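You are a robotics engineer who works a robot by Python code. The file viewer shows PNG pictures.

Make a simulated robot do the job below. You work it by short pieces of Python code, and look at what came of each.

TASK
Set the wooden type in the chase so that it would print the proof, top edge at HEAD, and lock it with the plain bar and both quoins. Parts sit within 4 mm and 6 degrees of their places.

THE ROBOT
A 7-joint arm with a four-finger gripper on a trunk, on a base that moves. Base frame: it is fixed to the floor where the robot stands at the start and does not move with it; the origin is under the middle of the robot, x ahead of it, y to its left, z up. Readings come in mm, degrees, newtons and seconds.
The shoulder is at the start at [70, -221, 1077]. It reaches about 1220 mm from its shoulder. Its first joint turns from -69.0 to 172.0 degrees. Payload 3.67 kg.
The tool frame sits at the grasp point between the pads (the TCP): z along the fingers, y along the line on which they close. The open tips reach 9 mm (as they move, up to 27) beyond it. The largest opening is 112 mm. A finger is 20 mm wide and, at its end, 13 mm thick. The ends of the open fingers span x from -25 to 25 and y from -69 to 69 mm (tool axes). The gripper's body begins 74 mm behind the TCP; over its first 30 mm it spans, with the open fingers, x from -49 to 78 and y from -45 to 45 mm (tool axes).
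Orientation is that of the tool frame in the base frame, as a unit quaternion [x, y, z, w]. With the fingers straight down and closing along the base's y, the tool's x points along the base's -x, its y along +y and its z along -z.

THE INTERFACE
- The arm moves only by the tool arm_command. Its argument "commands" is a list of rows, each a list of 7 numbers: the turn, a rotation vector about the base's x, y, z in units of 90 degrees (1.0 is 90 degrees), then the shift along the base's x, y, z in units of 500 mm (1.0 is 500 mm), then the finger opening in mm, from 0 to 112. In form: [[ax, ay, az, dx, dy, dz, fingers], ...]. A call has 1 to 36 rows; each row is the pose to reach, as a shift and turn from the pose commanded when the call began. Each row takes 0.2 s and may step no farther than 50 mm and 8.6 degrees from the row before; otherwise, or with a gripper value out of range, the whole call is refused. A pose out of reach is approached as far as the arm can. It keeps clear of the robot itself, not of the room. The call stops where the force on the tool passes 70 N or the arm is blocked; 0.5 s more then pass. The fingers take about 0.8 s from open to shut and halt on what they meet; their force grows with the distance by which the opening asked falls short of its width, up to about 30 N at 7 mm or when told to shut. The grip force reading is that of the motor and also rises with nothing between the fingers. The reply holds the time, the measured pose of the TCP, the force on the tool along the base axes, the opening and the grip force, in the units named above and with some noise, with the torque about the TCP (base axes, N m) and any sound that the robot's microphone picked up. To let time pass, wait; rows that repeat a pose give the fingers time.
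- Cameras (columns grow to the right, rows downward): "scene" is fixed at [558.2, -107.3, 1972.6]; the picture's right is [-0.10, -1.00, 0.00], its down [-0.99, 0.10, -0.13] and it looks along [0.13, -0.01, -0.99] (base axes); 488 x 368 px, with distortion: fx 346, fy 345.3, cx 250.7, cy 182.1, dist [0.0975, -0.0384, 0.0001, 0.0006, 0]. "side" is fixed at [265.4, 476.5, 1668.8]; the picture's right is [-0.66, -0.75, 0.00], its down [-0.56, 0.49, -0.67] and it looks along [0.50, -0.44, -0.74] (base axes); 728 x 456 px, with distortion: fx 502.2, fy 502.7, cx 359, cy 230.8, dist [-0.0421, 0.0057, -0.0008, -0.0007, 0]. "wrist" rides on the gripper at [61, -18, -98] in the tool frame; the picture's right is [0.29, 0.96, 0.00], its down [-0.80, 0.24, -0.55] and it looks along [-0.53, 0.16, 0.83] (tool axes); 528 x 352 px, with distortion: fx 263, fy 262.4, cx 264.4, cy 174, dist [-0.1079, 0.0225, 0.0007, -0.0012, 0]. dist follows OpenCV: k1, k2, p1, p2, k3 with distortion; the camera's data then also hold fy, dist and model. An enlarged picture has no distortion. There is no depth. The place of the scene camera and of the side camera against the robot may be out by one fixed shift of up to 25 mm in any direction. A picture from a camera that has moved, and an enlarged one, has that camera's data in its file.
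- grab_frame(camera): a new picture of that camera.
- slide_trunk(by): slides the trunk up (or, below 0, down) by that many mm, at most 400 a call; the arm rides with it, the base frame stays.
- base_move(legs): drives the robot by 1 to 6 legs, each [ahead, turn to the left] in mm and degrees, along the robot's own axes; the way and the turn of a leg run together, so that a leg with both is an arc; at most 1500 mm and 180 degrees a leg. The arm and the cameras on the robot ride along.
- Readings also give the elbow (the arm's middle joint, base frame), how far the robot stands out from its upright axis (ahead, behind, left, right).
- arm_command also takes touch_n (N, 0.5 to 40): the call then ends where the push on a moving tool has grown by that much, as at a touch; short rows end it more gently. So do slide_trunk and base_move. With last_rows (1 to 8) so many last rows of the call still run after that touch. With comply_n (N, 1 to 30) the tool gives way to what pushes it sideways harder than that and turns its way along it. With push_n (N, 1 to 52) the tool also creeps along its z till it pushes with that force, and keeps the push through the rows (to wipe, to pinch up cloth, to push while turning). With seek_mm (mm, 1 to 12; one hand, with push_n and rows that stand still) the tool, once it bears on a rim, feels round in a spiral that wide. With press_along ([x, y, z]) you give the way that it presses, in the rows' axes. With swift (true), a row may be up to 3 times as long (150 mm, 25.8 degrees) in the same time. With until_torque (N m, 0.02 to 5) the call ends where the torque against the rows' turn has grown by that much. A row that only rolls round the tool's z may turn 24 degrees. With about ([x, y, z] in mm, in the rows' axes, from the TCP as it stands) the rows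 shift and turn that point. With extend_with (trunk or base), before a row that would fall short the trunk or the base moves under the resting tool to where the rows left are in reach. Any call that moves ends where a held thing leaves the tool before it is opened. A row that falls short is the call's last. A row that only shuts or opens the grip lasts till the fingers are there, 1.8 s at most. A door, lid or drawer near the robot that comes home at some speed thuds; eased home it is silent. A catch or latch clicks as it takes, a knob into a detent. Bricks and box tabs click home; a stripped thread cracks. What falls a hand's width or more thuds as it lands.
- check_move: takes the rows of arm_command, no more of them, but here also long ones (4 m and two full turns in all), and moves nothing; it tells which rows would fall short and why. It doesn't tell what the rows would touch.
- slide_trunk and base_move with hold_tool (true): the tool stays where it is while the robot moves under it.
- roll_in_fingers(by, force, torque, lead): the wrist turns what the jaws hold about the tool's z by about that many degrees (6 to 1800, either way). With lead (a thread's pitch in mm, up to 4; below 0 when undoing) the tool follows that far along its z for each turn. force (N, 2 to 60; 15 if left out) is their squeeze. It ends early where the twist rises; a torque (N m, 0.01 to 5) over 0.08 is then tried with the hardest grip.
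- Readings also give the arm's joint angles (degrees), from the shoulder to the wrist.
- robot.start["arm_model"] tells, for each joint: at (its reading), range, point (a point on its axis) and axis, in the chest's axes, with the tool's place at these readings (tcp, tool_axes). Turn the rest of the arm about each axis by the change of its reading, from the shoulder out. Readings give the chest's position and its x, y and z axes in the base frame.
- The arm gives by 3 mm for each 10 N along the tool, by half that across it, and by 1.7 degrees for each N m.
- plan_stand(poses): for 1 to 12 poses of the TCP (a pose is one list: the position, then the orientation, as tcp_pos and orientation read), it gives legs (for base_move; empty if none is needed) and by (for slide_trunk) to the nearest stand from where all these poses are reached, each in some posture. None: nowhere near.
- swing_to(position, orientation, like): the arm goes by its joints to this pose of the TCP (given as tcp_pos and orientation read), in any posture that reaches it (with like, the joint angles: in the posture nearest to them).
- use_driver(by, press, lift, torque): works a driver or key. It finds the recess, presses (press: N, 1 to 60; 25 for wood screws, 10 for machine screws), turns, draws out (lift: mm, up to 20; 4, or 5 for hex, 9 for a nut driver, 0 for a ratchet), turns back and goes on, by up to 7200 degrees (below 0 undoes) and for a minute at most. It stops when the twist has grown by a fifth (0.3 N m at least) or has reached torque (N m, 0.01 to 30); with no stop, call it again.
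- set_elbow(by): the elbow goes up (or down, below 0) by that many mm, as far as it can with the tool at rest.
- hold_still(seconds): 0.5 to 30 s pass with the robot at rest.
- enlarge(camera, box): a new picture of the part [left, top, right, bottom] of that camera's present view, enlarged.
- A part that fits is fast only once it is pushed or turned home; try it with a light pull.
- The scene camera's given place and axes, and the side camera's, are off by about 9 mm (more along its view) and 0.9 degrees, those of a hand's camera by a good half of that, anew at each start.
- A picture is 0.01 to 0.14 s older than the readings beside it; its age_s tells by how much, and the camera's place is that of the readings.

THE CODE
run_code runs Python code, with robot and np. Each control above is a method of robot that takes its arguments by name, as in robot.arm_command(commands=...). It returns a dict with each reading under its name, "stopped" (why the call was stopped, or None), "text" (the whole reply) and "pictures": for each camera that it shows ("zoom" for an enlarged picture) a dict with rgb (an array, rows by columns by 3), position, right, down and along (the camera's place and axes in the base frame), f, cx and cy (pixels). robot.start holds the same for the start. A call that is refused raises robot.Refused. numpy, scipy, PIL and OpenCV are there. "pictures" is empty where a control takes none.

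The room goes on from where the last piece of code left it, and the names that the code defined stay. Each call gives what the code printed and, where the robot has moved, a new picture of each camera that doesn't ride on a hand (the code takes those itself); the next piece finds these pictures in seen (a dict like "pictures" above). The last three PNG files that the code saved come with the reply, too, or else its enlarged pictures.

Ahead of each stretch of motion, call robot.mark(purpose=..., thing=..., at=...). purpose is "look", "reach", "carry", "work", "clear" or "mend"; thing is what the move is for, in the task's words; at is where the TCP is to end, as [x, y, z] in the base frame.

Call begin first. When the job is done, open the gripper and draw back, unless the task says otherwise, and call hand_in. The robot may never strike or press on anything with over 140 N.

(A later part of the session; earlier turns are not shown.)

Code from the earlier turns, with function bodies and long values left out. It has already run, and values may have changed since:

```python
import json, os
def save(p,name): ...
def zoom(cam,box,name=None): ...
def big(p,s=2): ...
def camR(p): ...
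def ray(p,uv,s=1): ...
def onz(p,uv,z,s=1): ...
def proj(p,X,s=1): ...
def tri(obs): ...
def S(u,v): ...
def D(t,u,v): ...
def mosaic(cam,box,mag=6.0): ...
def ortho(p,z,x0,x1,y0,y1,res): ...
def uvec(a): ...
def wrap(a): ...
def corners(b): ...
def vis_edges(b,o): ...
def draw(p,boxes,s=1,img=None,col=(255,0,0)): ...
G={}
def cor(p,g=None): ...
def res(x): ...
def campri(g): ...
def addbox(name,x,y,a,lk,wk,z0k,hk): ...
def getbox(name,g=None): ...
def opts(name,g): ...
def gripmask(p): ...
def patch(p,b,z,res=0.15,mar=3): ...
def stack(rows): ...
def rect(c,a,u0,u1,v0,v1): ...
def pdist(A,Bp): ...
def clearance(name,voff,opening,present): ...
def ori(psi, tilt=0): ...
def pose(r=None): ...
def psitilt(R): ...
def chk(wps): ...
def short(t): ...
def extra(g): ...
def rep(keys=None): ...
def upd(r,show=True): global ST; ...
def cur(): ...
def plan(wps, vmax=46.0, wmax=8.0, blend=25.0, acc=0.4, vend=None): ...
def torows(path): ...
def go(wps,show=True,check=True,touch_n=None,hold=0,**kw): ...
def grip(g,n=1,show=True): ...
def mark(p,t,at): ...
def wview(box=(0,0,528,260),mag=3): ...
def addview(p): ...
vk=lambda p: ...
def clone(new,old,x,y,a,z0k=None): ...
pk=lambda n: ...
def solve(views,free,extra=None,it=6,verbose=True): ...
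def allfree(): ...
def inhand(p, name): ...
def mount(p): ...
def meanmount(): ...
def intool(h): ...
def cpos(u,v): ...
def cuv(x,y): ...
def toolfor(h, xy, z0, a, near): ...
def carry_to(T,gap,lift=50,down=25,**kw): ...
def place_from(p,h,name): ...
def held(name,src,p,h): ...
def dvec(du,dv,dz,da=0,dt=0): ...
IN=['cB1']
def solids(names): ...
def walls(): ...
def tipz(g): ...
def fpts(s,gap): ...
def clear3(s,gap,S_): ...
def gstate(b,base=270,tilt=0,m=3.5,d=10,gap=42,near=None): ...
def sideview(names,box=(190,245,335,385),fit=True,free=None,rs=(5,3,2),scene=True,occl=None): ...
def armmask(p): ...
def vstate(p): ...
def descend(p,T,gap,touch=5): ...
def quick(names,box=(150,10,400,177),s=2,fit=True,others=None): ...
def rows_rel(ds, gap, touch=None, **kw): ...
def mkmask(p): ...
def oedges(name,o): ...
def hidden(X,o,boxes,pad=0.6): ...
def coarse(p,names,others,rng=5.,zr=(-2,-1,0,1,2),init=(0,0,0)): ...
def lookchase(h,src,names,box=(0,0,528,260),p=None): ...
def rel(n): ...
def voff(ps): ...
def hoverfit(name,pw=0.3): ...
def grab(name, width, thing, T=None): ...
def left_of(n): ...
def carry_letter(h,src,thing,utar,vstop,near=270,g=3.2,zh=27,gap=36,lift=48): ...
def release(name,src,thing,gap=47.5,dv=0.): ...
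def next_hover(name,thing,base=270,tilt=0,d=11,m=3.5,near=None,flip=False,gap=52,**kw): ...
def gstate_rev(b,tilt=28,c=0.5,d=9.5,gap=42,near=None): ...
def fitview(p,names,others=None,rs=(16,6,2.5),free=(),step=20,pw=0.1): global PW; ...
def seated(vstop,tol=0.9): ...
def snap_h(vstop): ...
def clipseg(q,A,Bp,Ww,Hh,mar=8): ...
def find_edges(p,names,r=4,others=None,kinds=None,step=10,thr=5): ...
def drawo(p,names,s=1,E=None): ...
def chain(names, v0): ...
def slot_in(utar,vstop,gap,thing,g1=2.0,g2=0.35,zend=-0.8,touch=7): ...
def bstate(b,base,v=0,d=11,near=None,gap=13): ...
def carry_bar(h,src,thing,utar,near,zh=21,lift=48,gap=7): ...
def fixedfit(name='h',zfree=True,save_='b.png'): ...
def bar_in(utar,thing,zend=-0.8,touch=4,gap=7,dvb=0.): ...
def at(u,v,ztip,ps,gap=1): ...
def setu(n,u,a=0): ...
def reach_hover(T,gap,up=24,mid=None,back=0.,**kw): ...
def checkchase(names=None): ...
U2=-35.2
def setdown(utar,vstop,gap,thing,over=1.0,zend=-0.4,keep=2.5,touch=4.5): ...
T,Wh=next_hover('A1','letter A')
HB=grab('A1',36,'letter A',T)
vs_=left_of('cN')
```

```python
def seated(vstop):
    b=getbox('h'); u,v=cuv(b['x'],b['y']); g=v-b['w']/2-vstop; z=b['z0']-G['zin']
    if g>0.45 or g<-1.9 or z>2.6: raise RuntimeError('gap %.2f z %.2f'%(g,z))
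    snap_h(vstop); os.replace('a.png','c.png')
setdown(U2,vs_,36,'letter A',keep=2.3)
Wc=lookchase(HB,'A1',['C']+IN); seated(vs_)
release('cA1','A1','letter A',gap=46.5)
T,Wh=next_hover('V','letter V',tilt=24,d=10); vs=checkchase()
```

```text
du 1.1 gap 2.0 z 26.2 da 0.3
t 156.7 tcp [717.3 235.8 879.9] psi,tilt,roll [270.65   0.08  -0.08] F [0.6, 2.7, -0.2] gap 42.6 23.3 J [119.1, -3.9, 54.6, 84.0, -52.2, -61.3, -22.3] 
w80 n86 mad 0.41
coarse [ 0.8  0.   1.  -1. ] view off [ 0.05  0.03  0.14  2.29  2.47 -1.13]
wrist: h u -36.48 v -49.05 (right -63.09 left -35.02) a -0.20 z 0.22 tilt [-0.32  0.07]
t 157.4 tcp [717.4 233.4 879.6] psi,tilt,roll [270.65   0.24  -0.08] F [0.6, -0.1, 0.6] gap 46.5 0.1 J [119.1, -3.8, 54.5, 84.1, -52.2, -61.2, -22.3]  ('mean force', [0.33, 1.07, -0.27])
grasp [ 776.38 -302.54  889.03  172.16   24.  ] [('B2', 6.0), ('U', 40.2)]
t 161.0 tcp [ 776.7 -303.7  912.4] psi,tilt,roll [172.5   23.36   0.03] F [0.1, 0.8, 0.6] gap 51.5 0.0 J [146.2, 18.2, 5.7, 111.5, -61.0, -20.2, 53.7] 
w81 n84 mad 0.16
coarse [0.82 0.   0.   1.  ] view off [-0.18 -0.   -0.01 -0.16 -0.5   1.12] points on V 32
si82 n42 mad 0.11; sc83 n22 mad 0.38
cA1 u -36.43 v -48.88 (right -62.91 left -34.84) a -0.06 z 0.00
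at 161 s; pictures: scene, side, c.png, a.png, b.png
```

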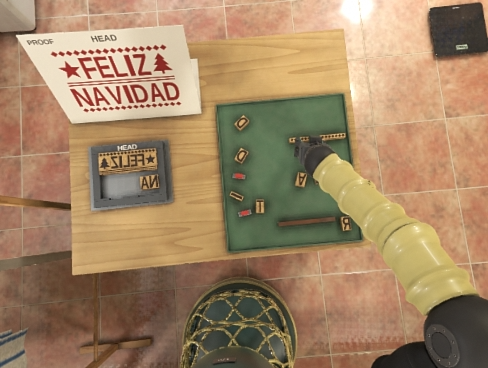

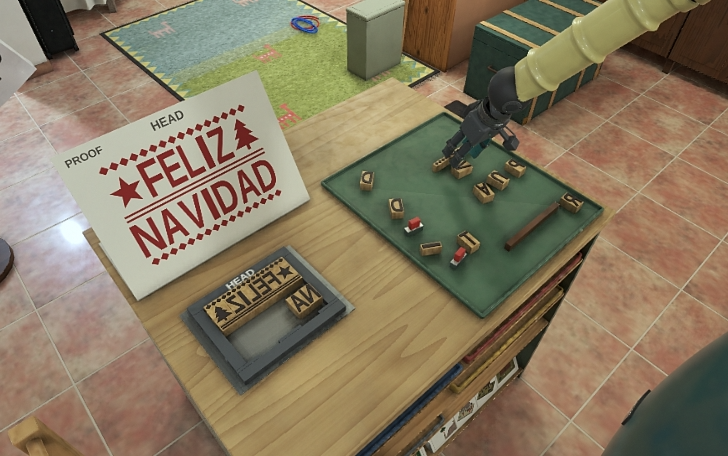

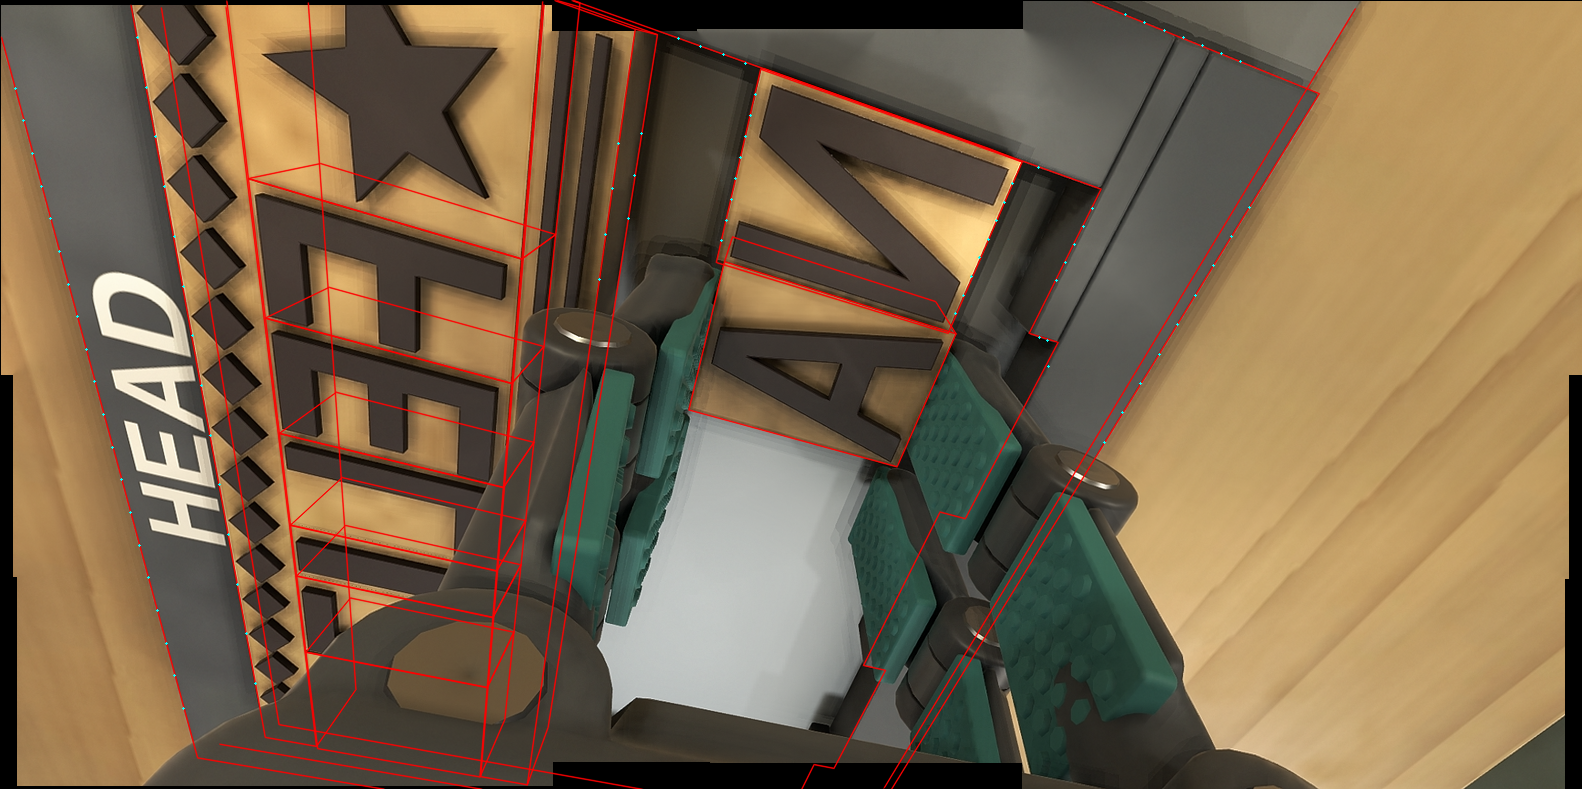

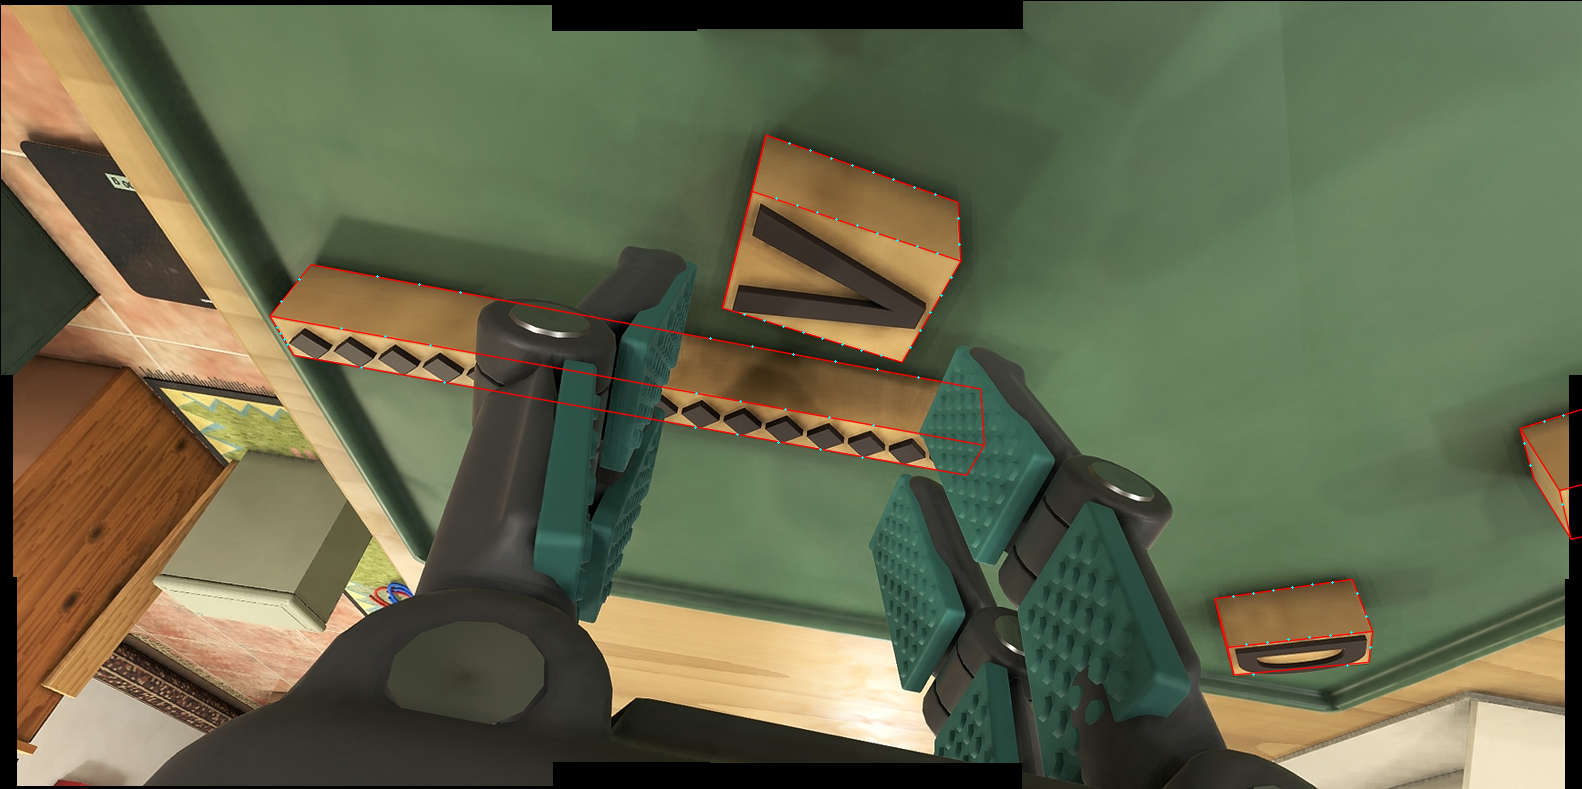

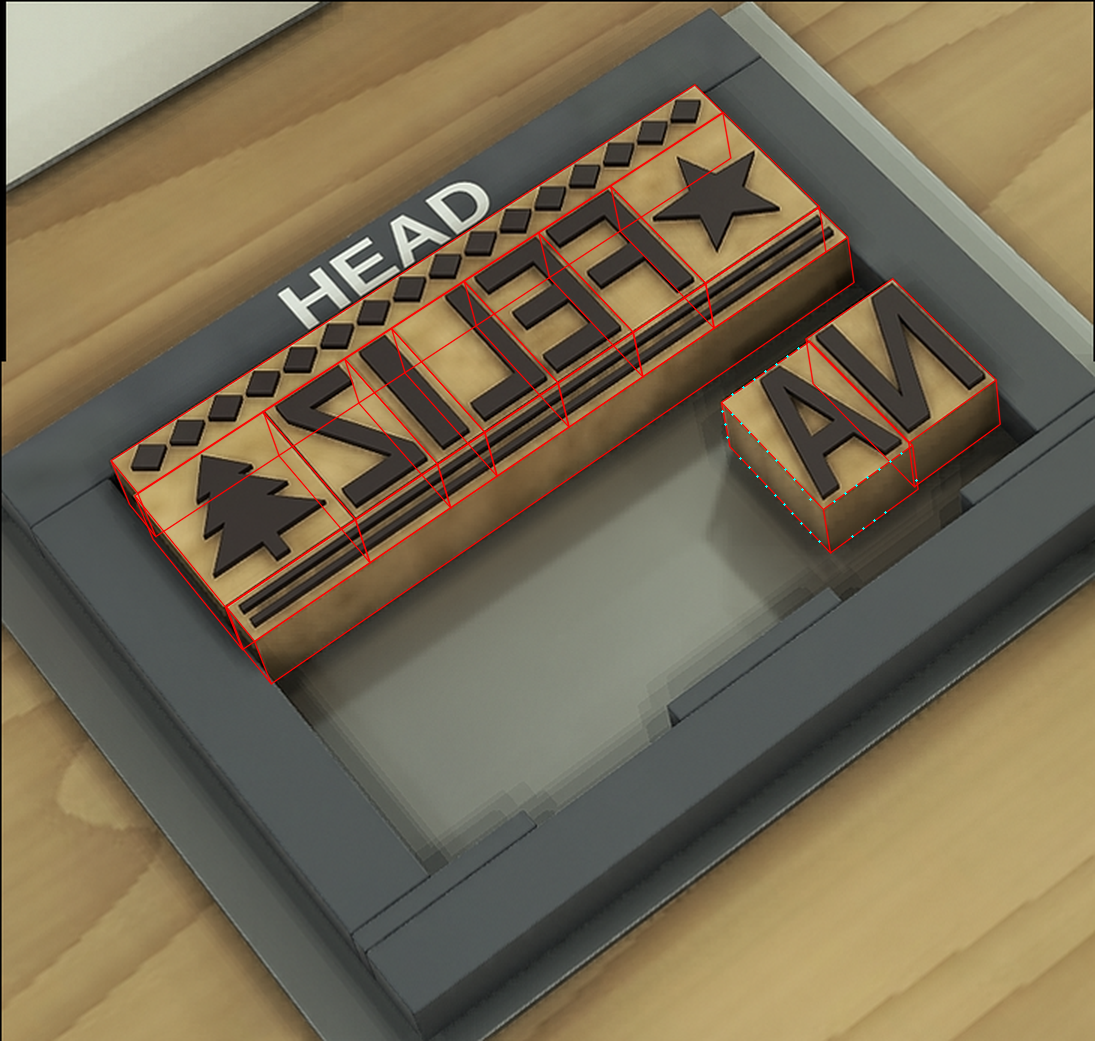

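```python
U2=-34.9
mark('reach','letter V',T); descend(Wh,T,52); HB=grab('V',36,'letter V',T)
vs_=left_of('cA1'); Wc=carry_letter(HB,'V','letter V',U2,vs_)
```

```text
delta [  0.14   1.61 -23.19  -0.3    0.65]
t 162.5 tcp [ 776.4 -301.7  889.9] psi,tilt,roll [172.1   24.52   0.18] F [-0.7, -0.4, 1.1] gap 51.5 0.1 J [144.4, 14.1, 2.9, 112.2, -62.2, -14.4, 57.7] 
w84 n75 mad 0.52
before closing: points 44 off [-0.3   1.34 -0.21 -0.19  0.25]
t 163.3 tcp [ 777.3 -300.4  889.5] psi,tilt,roll [172.1   24.52   0.18] F [-1.6, 0.4, -0.5] gap 42.1 23.2 J [144.4, 14.2, 3.0, 112.2, -62.1, -14.5, 57.6]  ('mean force', [-0.02, 0.21, 0.32])
w85 n28 mad 0.22
w85 n62 mad 0.51
moved [ 0.44  2.11 -0.06] in tool [23.32  0.82 37.72]
target [718.26 256.17 914.36 270.57  24.25] roll 0.22
t 167.0 tcp [717.7 255.7 913.9] psi,tilt,roll [270.82  24.    -0.31] F [0.7, -0.2, 0.1] gap 42.1 23.5 J [114.6, 7.2, 62.8, 90.8, -54.1, -45.4, -23.7] 
w86 n120 mad 0.26
coarse [0.83 0.5  0.5  0.  ] view off [0.08 0.15 0.05 2.41 1.57 0.19]
wrist: h u -36.20 v -19.68 (right -33.77 left -5.58) a -0.18 z 26.26 tilt [ 0.7  -0.36]
at 167 s; pictures: scene, side, c.png, a.png
```

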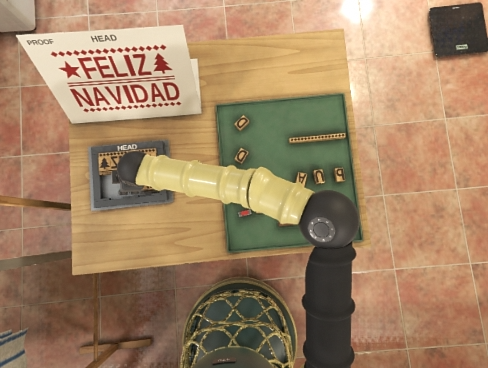

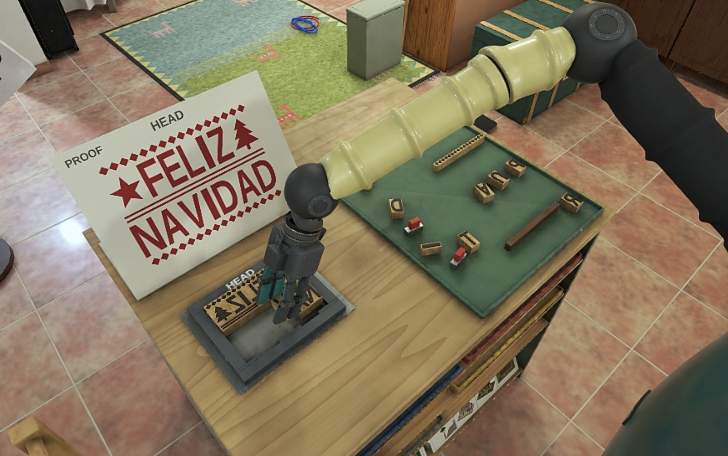

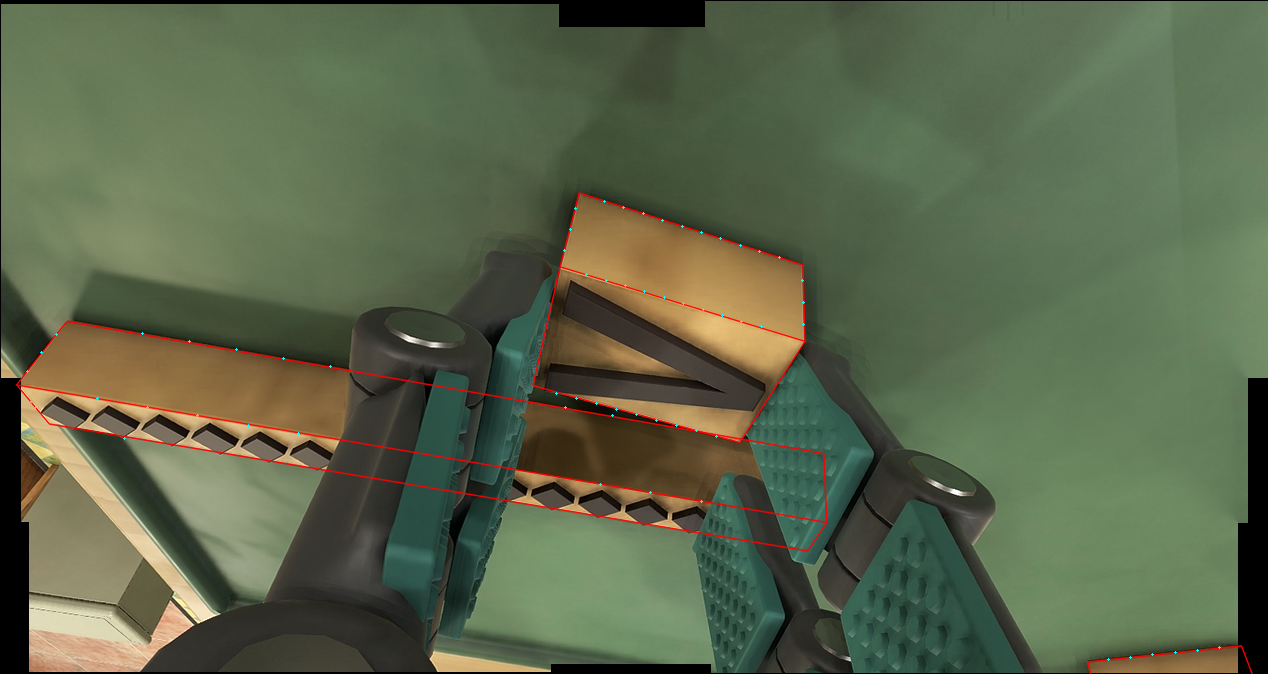

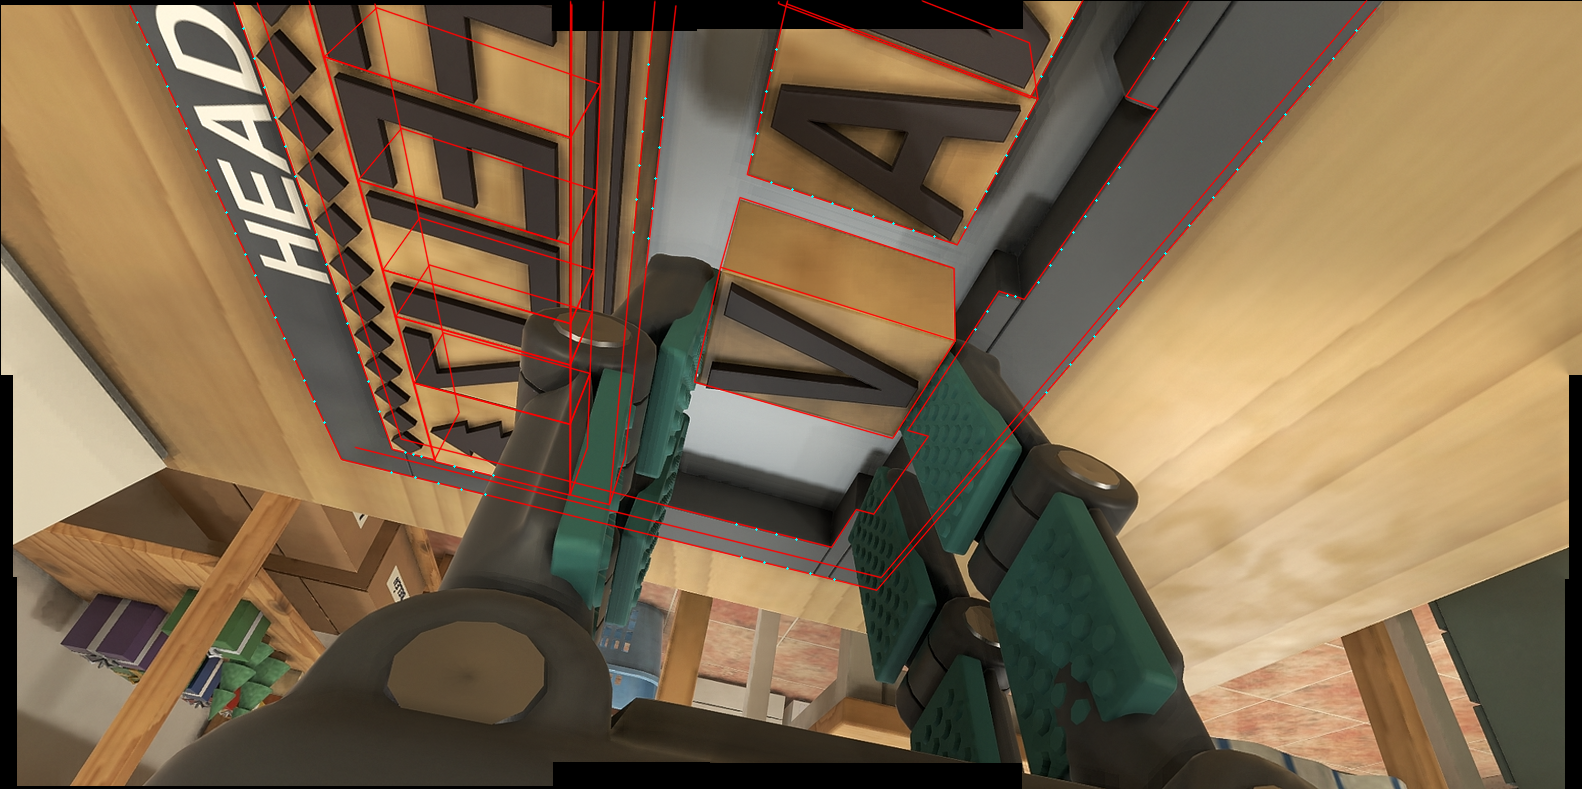

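```python
setdown(U2,vs_,36,'letter V',keep=2.2)
Wc=lookchase(HB,'V',['C']+IN); seated(vs_)
release('cV','V','letter V',gap=46.5)
T,Wh=next_hover('I2','letter I',tilt=12,d=10.5,m=2.6,flip=True,gap=51); vs=checkchase()
```

```text
du 1.0 gap 1.1 z 26.3 da 0.2
t 169.1 tcp [719.4 254.9 888.3] psi,tilt,roll [270.63  24.24  -0.2 ] F [0.5, 0.6, 1.0] gap 42.1 23.5 J [113.3, 6.8, 61.4, 90.7, -54.7, -43.5, -24.0] 
w87 n114 mad 0.43
coarse [ 0.87  0.   -0.5   0.  ] view off [0.07 0.15 0.05 1.79 1.69 0.5 ]
wrist: h u -33.92 v -21.41 (right -35.50 left -7.31) a -0.21 z 0.02 tilt [ 0.59 -0.22]
t 169.8 tcp [719.5 254.6 888.1] psi,tilt,roll [270.65  24.16  -0.28] F [0.1, 0.8, 1.3] gap 46.4 0.0 J [113.3, 6.8, 61.3, 90.7, -54.7, -43.4, -24.0]  ('mean force', [0.14, 0.58, 0.07])
grasp [664.51 -75.39 885.27 150.54  12.  ] [('Q1tab', 4.6), ('Q1', 5.8)]
t 174.1 tcp [665.7 -75.9 907.8] psi,tilt,roll [150.64  11.75  -0.01] F [0.0, 0.9, 0.4] gap 50.4 0.0 J [149.2, -2.5, 18.7, 117.5, -34.8, -28.5, 76.5] 
w88 n166 mad 0.24
coarse [0.63 0.5  0.   0.  ] view off [-0.01 -0.07  0.01 -0.48  0.35  0.27] points on I2 38
si89 n39 mad 0.14; sc90 n22 mad 0.44
cV u -34.17 v -20.93 (right -35.03 left -6.84) a 0.06 z 0.00
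at 174 s; pictures: scene, side, c.png, a.png, b.png
```

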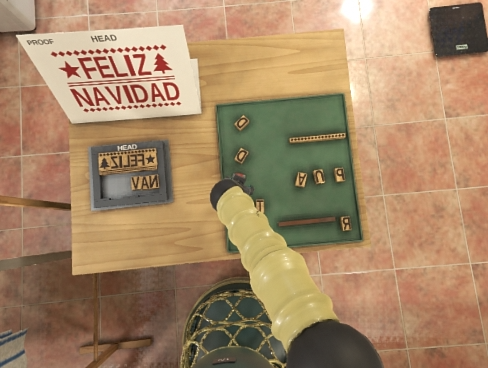

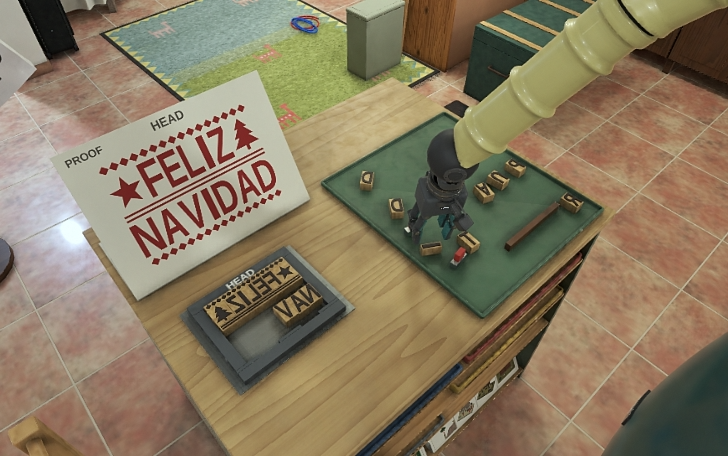

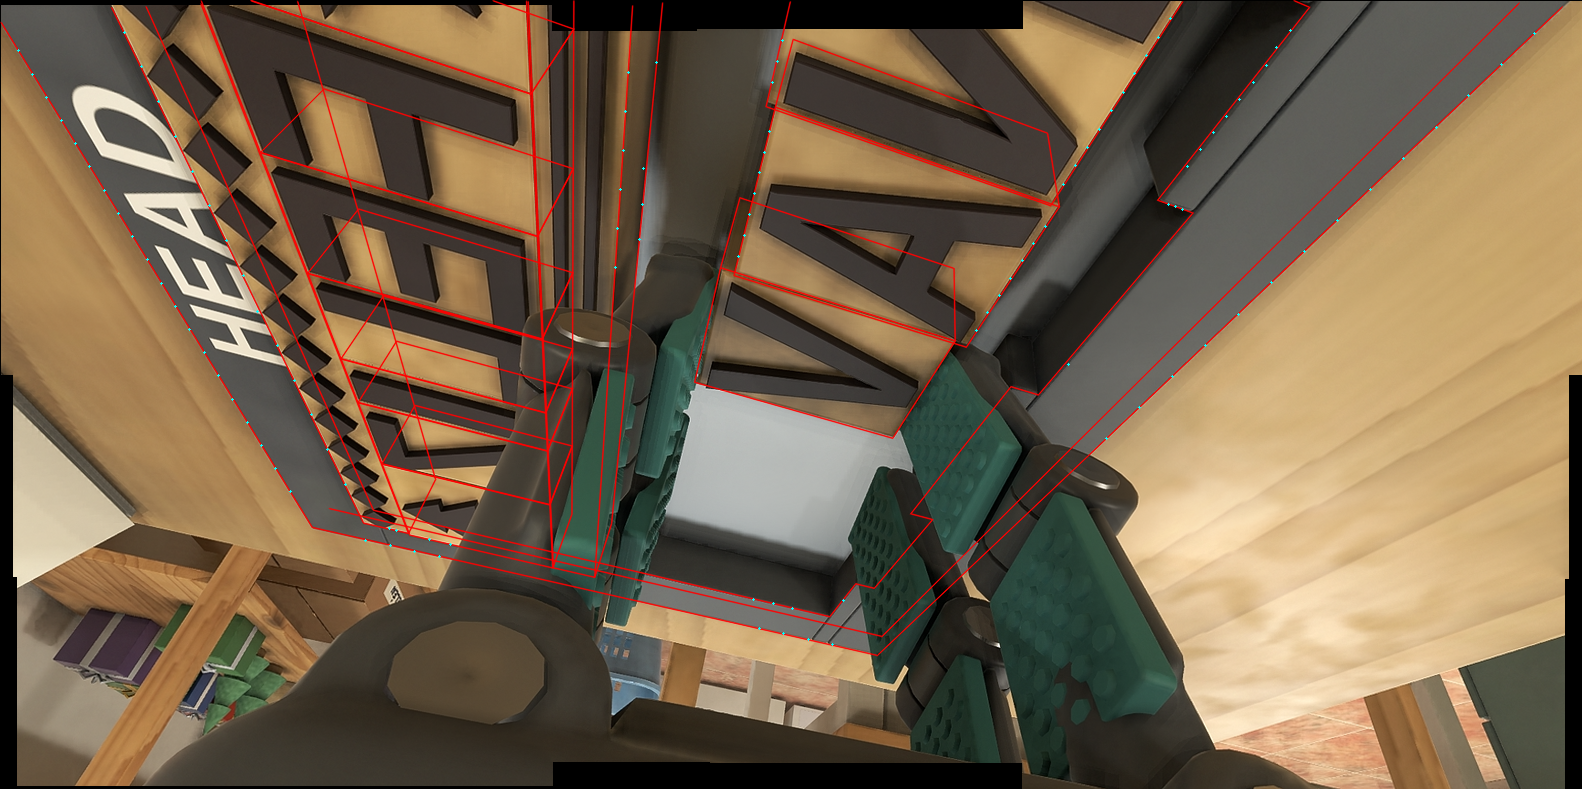

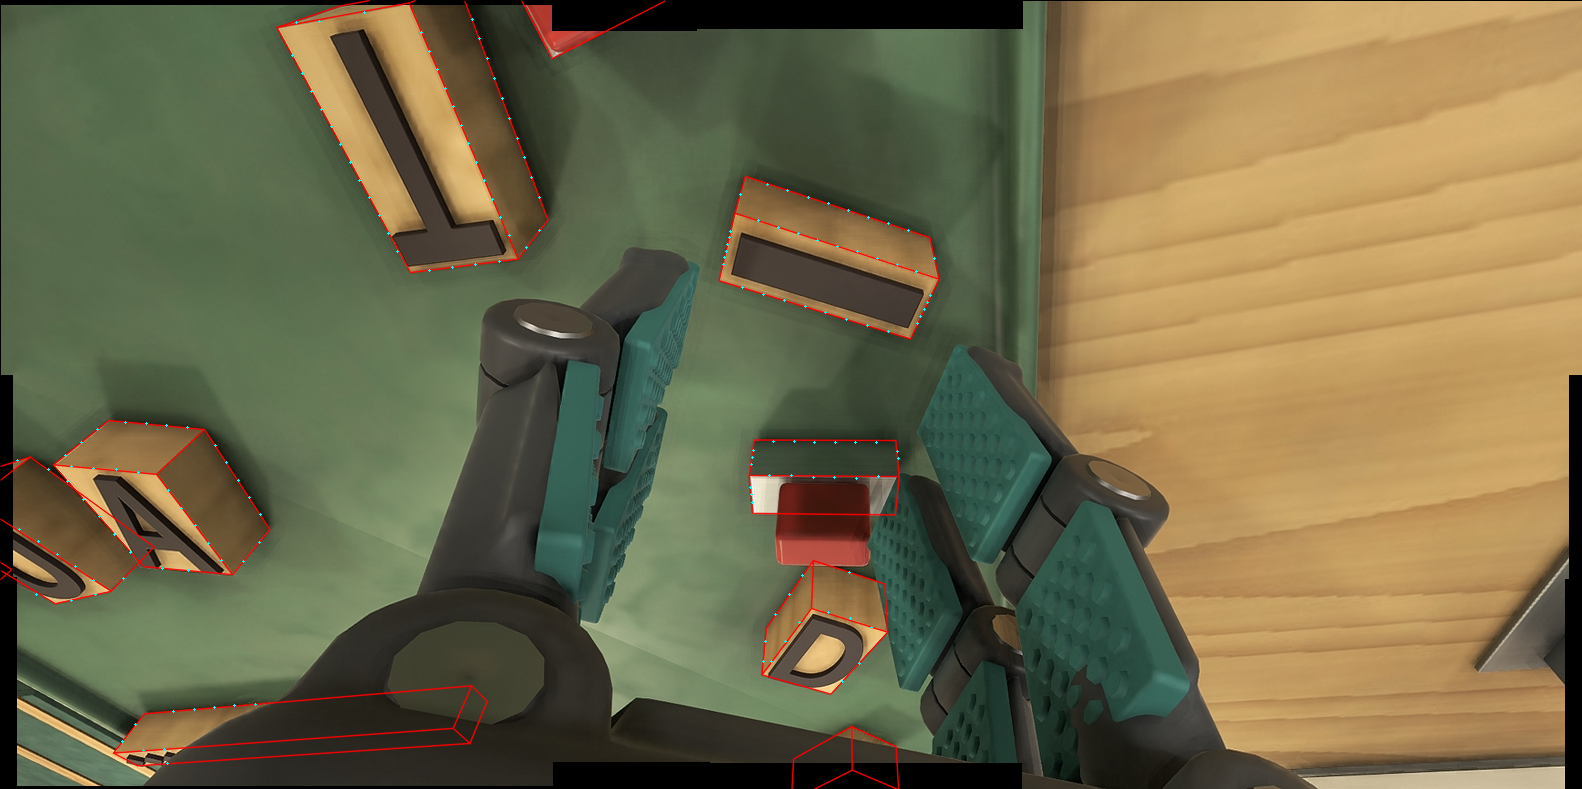

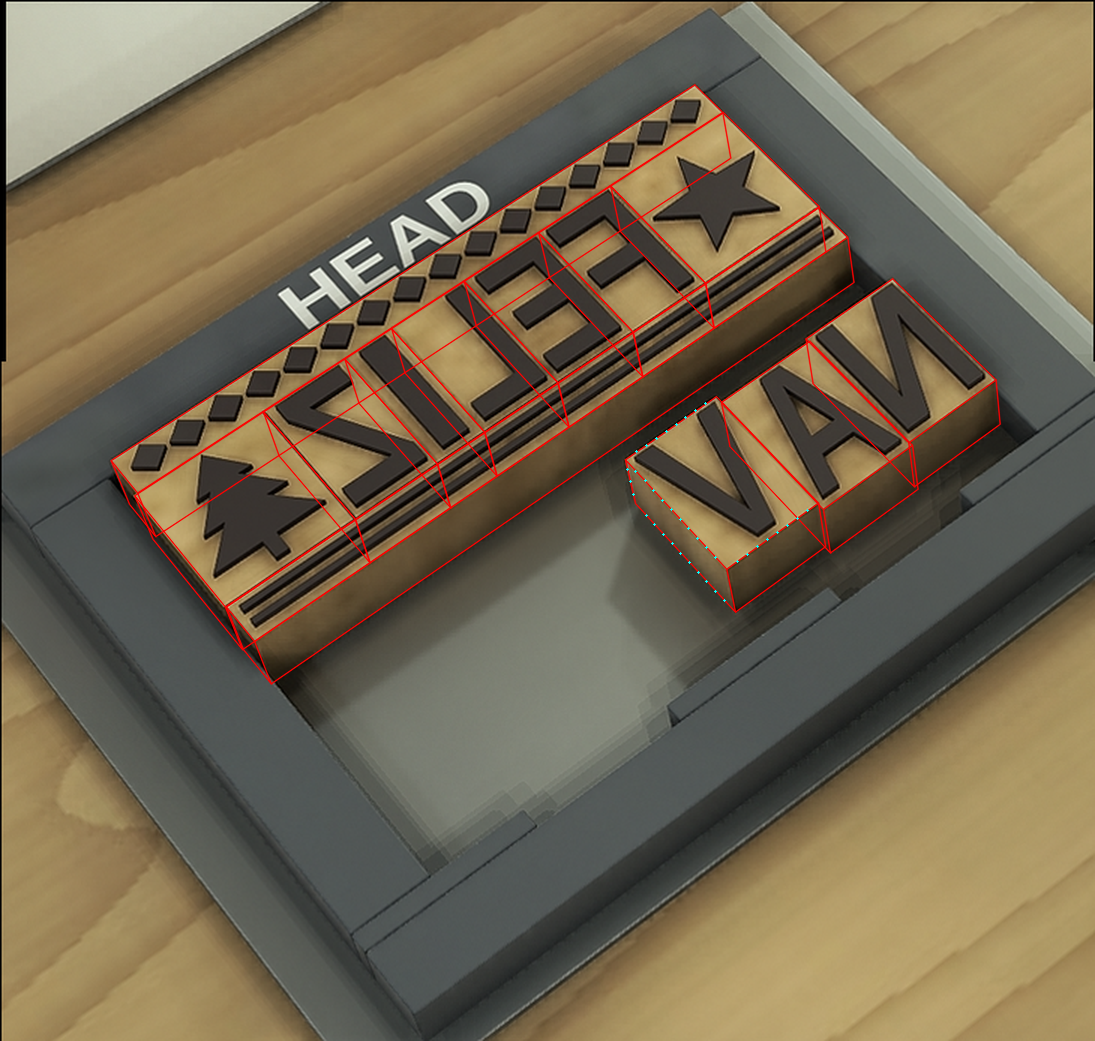

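```python
G['I2','a']=wrap(G['I2','a']+180); U2=-35.1
mark('reach','letter I',T); descend(Wh,T,51); HB=grab('I2',36,'letter I',T)
vs_=left_of('cV'); Wc=carry_letter(HB,'I2','letter I',U2,vs_,g=3.8)
```

```text
delta [ -0.54  -0.21 -22.86  -0.     0.28]
t 175.7 tcp [664.3 -75.3 884.9] psi,tilt,roll [150.61  12.28   0.25] F [-0.1, 0.2, 0.5] gap 50.4 0.0 J [147.5, -3.9, 17.8, 118.0, -36.5, -25.5, 78.6] 
w91 n112 mad 0.31
before closing: points 40 off [ 0.07 -0.46 -0.25 -0.05 -0.05]
t 176.5 tcp [664.1 -76.3 886.9] psi,tilt,roll [150.61  12.28   0.25] F [-0.2, 0.3, 1.2] gap 42.3 23.6 J [147.6, -3.9, 17.8, 118.1, -36.5, -25.5, 78.6]  ('mean force', [0.08, -0.31, 0.19])
w92 n63 mad 0.18
w92 n104 mad 0.23
moved [-0.56 -0.33  0.1 ] in tool [24.61  0.91 36.78]
target [717.72 288.33 911.51 270.72  12.1 ] roll 0.09
t 180.8 tcp [717.9 288.4 911.9] psi,tilt,roll [270.88  11.77   0.15] F [0.6, -0.1, -0.4] gap 42.3 23.4 J [116.8, -2.0, 60.8, 82.7, -52.0, -56.2, -22.3] 
w93 n118 mad 0.26
coarse [0.84 0.5  0.   0.  ] view off [ 0.09  0.16 -0.    1.95  1.18  0.57]
wrist: h u -35.75 v 2.06 (right -5.00 left 9.12) a -0.09 z 26.25 tilt [ 0.17 -0.47]
at 181 s; pictures: scene, side, c.png, a.png
```

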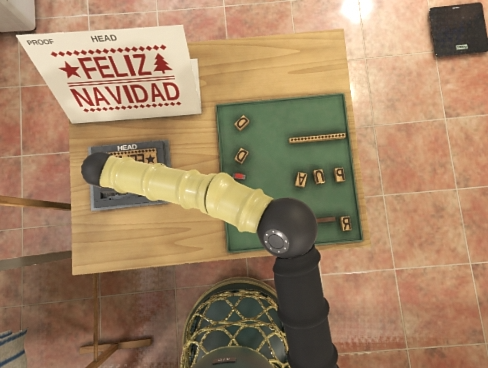

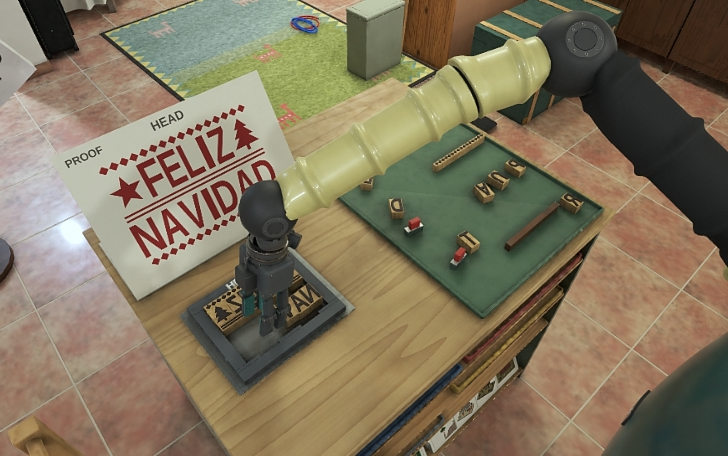

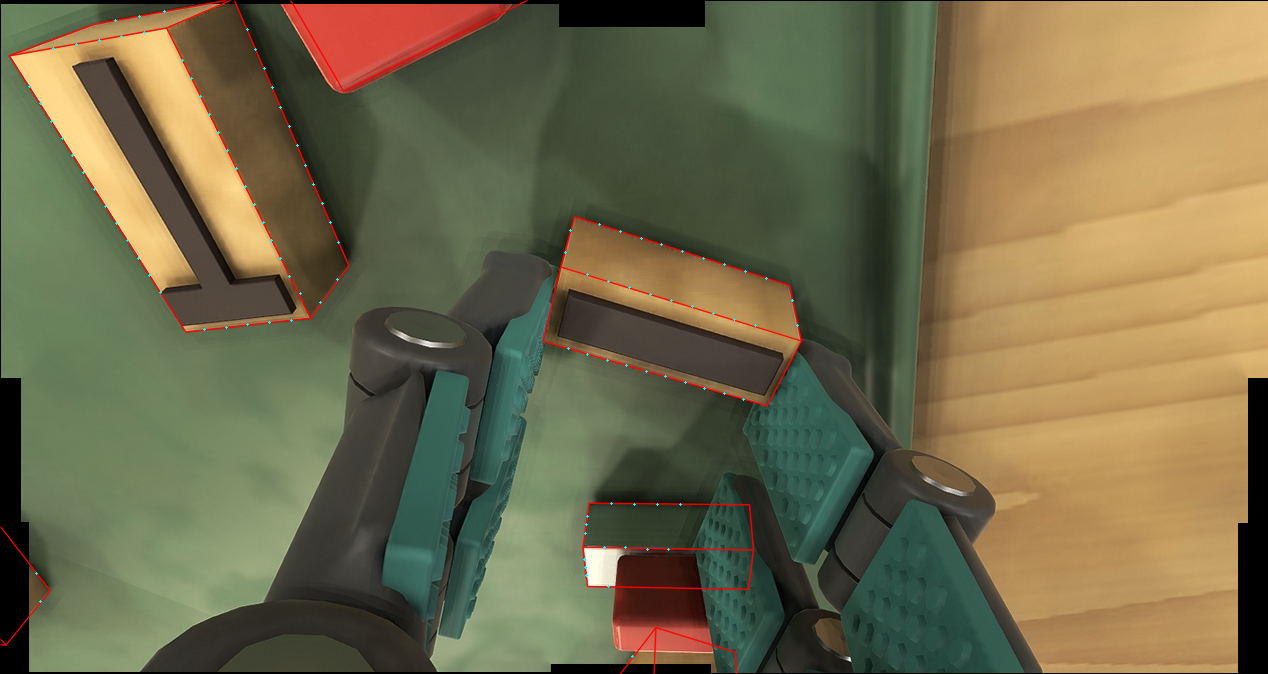

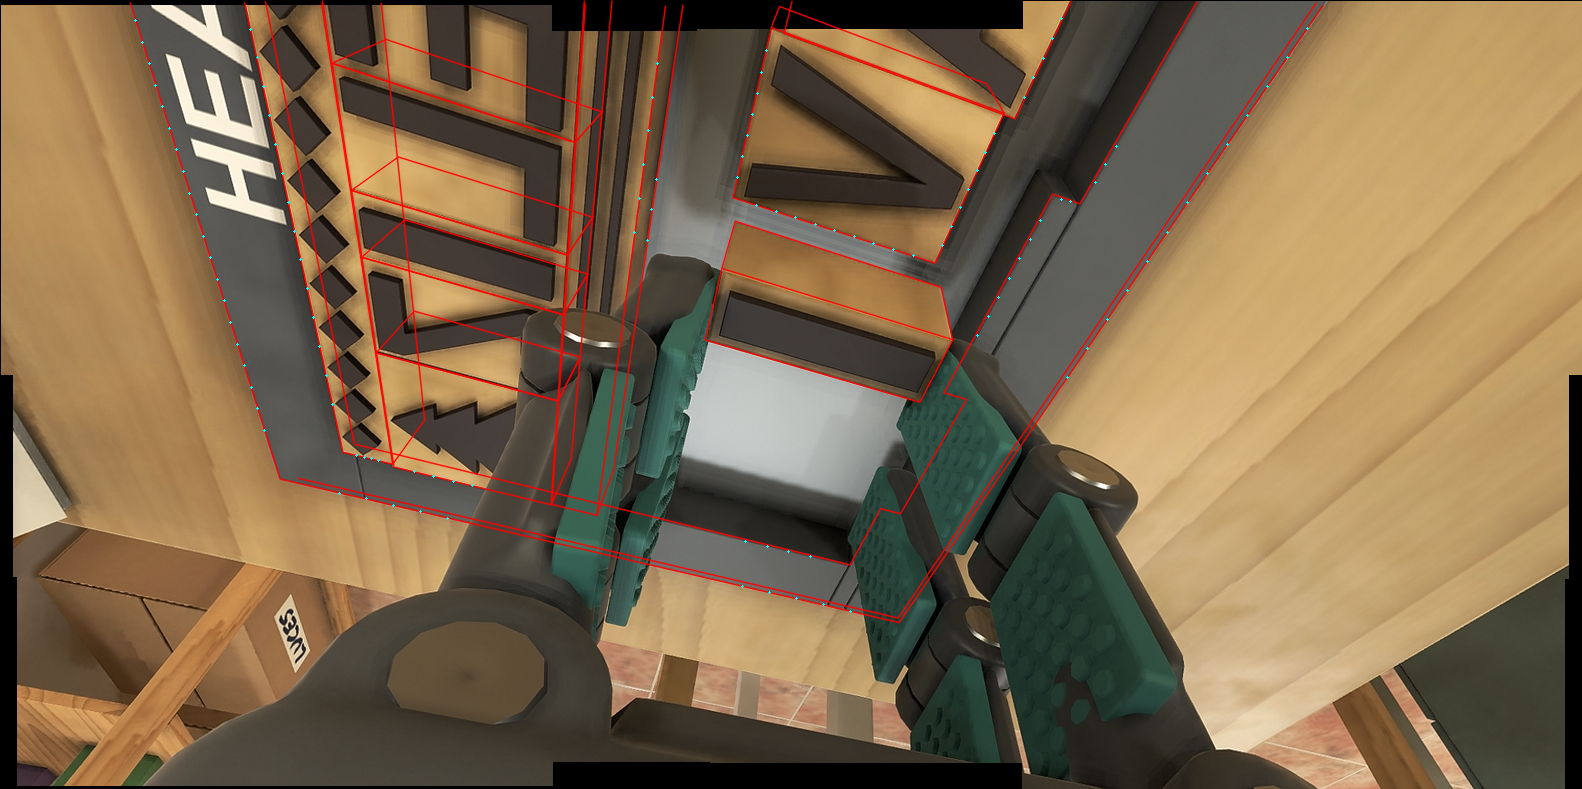

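```python
setdown(U2,vs_,36,'letter I',keep=2.2)
Wc=lookchase(HB,'I2',['C']+IN); seated(vs_)
release('cI2','I2','letter I',gap=46.5)
T,Wh=next_hover('D1','letter D'); vs=checkchase()
```

```text
du 0.5 gap 1.8 z 26.3 da 0.1
t 182.6 tcp [718.3 286.1 884.6] psi,tilt,roll [270.56  11.85   0.1 ] F [-0.9, 1.7, 2.5] gap 42.3 23.2 J [115.1, -2.1, 59.9, 83.1, -53.4, -54.5, -21.8] 
w94 n113 mad 0.38
coarse [0.84 0.5  0.   0.  ] view off [ 0.07  0.12  0.01  2.41  2.07 -0.12]
wrist: h u -35.06 v -0.30 (right -7.36 left 6.77) a -0.14 z -0.11 tilt [ 0.13 -0.36]
t 183.2 tcp [718.6 285.9 884.1] psi,tilt,roll [270.73  11.77   0.01] F [0.2, -0.3, 0.1] gap 46.2 0.2 J [115.1, -2.1, 59.8, 83.0, -53.4, -54.6, -21.9]  ('mean force', [0.07, 0.59, 0.76])
grasp [901.56 -94.91 880.15 219.68   0.  ] [('D2', 53.6), ('Q1', 134.6)]
t 186.3 tcp [900.1 -96.6 905.4] psi,tilt,roll [219.99   0.07  -0.15] F [0.3, -0.4, -0.1] gap 51.2 0.1 J [119.6, 15.7, 41.3, 74.7, -48.2, -65.0, -3.3] 
w95 n55 mad 0.20
coarse [ 0.82  0.5  -0.5  -1.  ] view off [ 0.02  0.08  0.08  1.5  -0.35  0.13] points on D1 28
si96 n42 mad 0.25; sc97 n23 mad 0.22
cI2 u -35.05 v -0.01 (right -7.07 left 7.05) a -0.08 z 0.00
at 186 s; pictures: scene, side, c.png, a.png, b.png
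```

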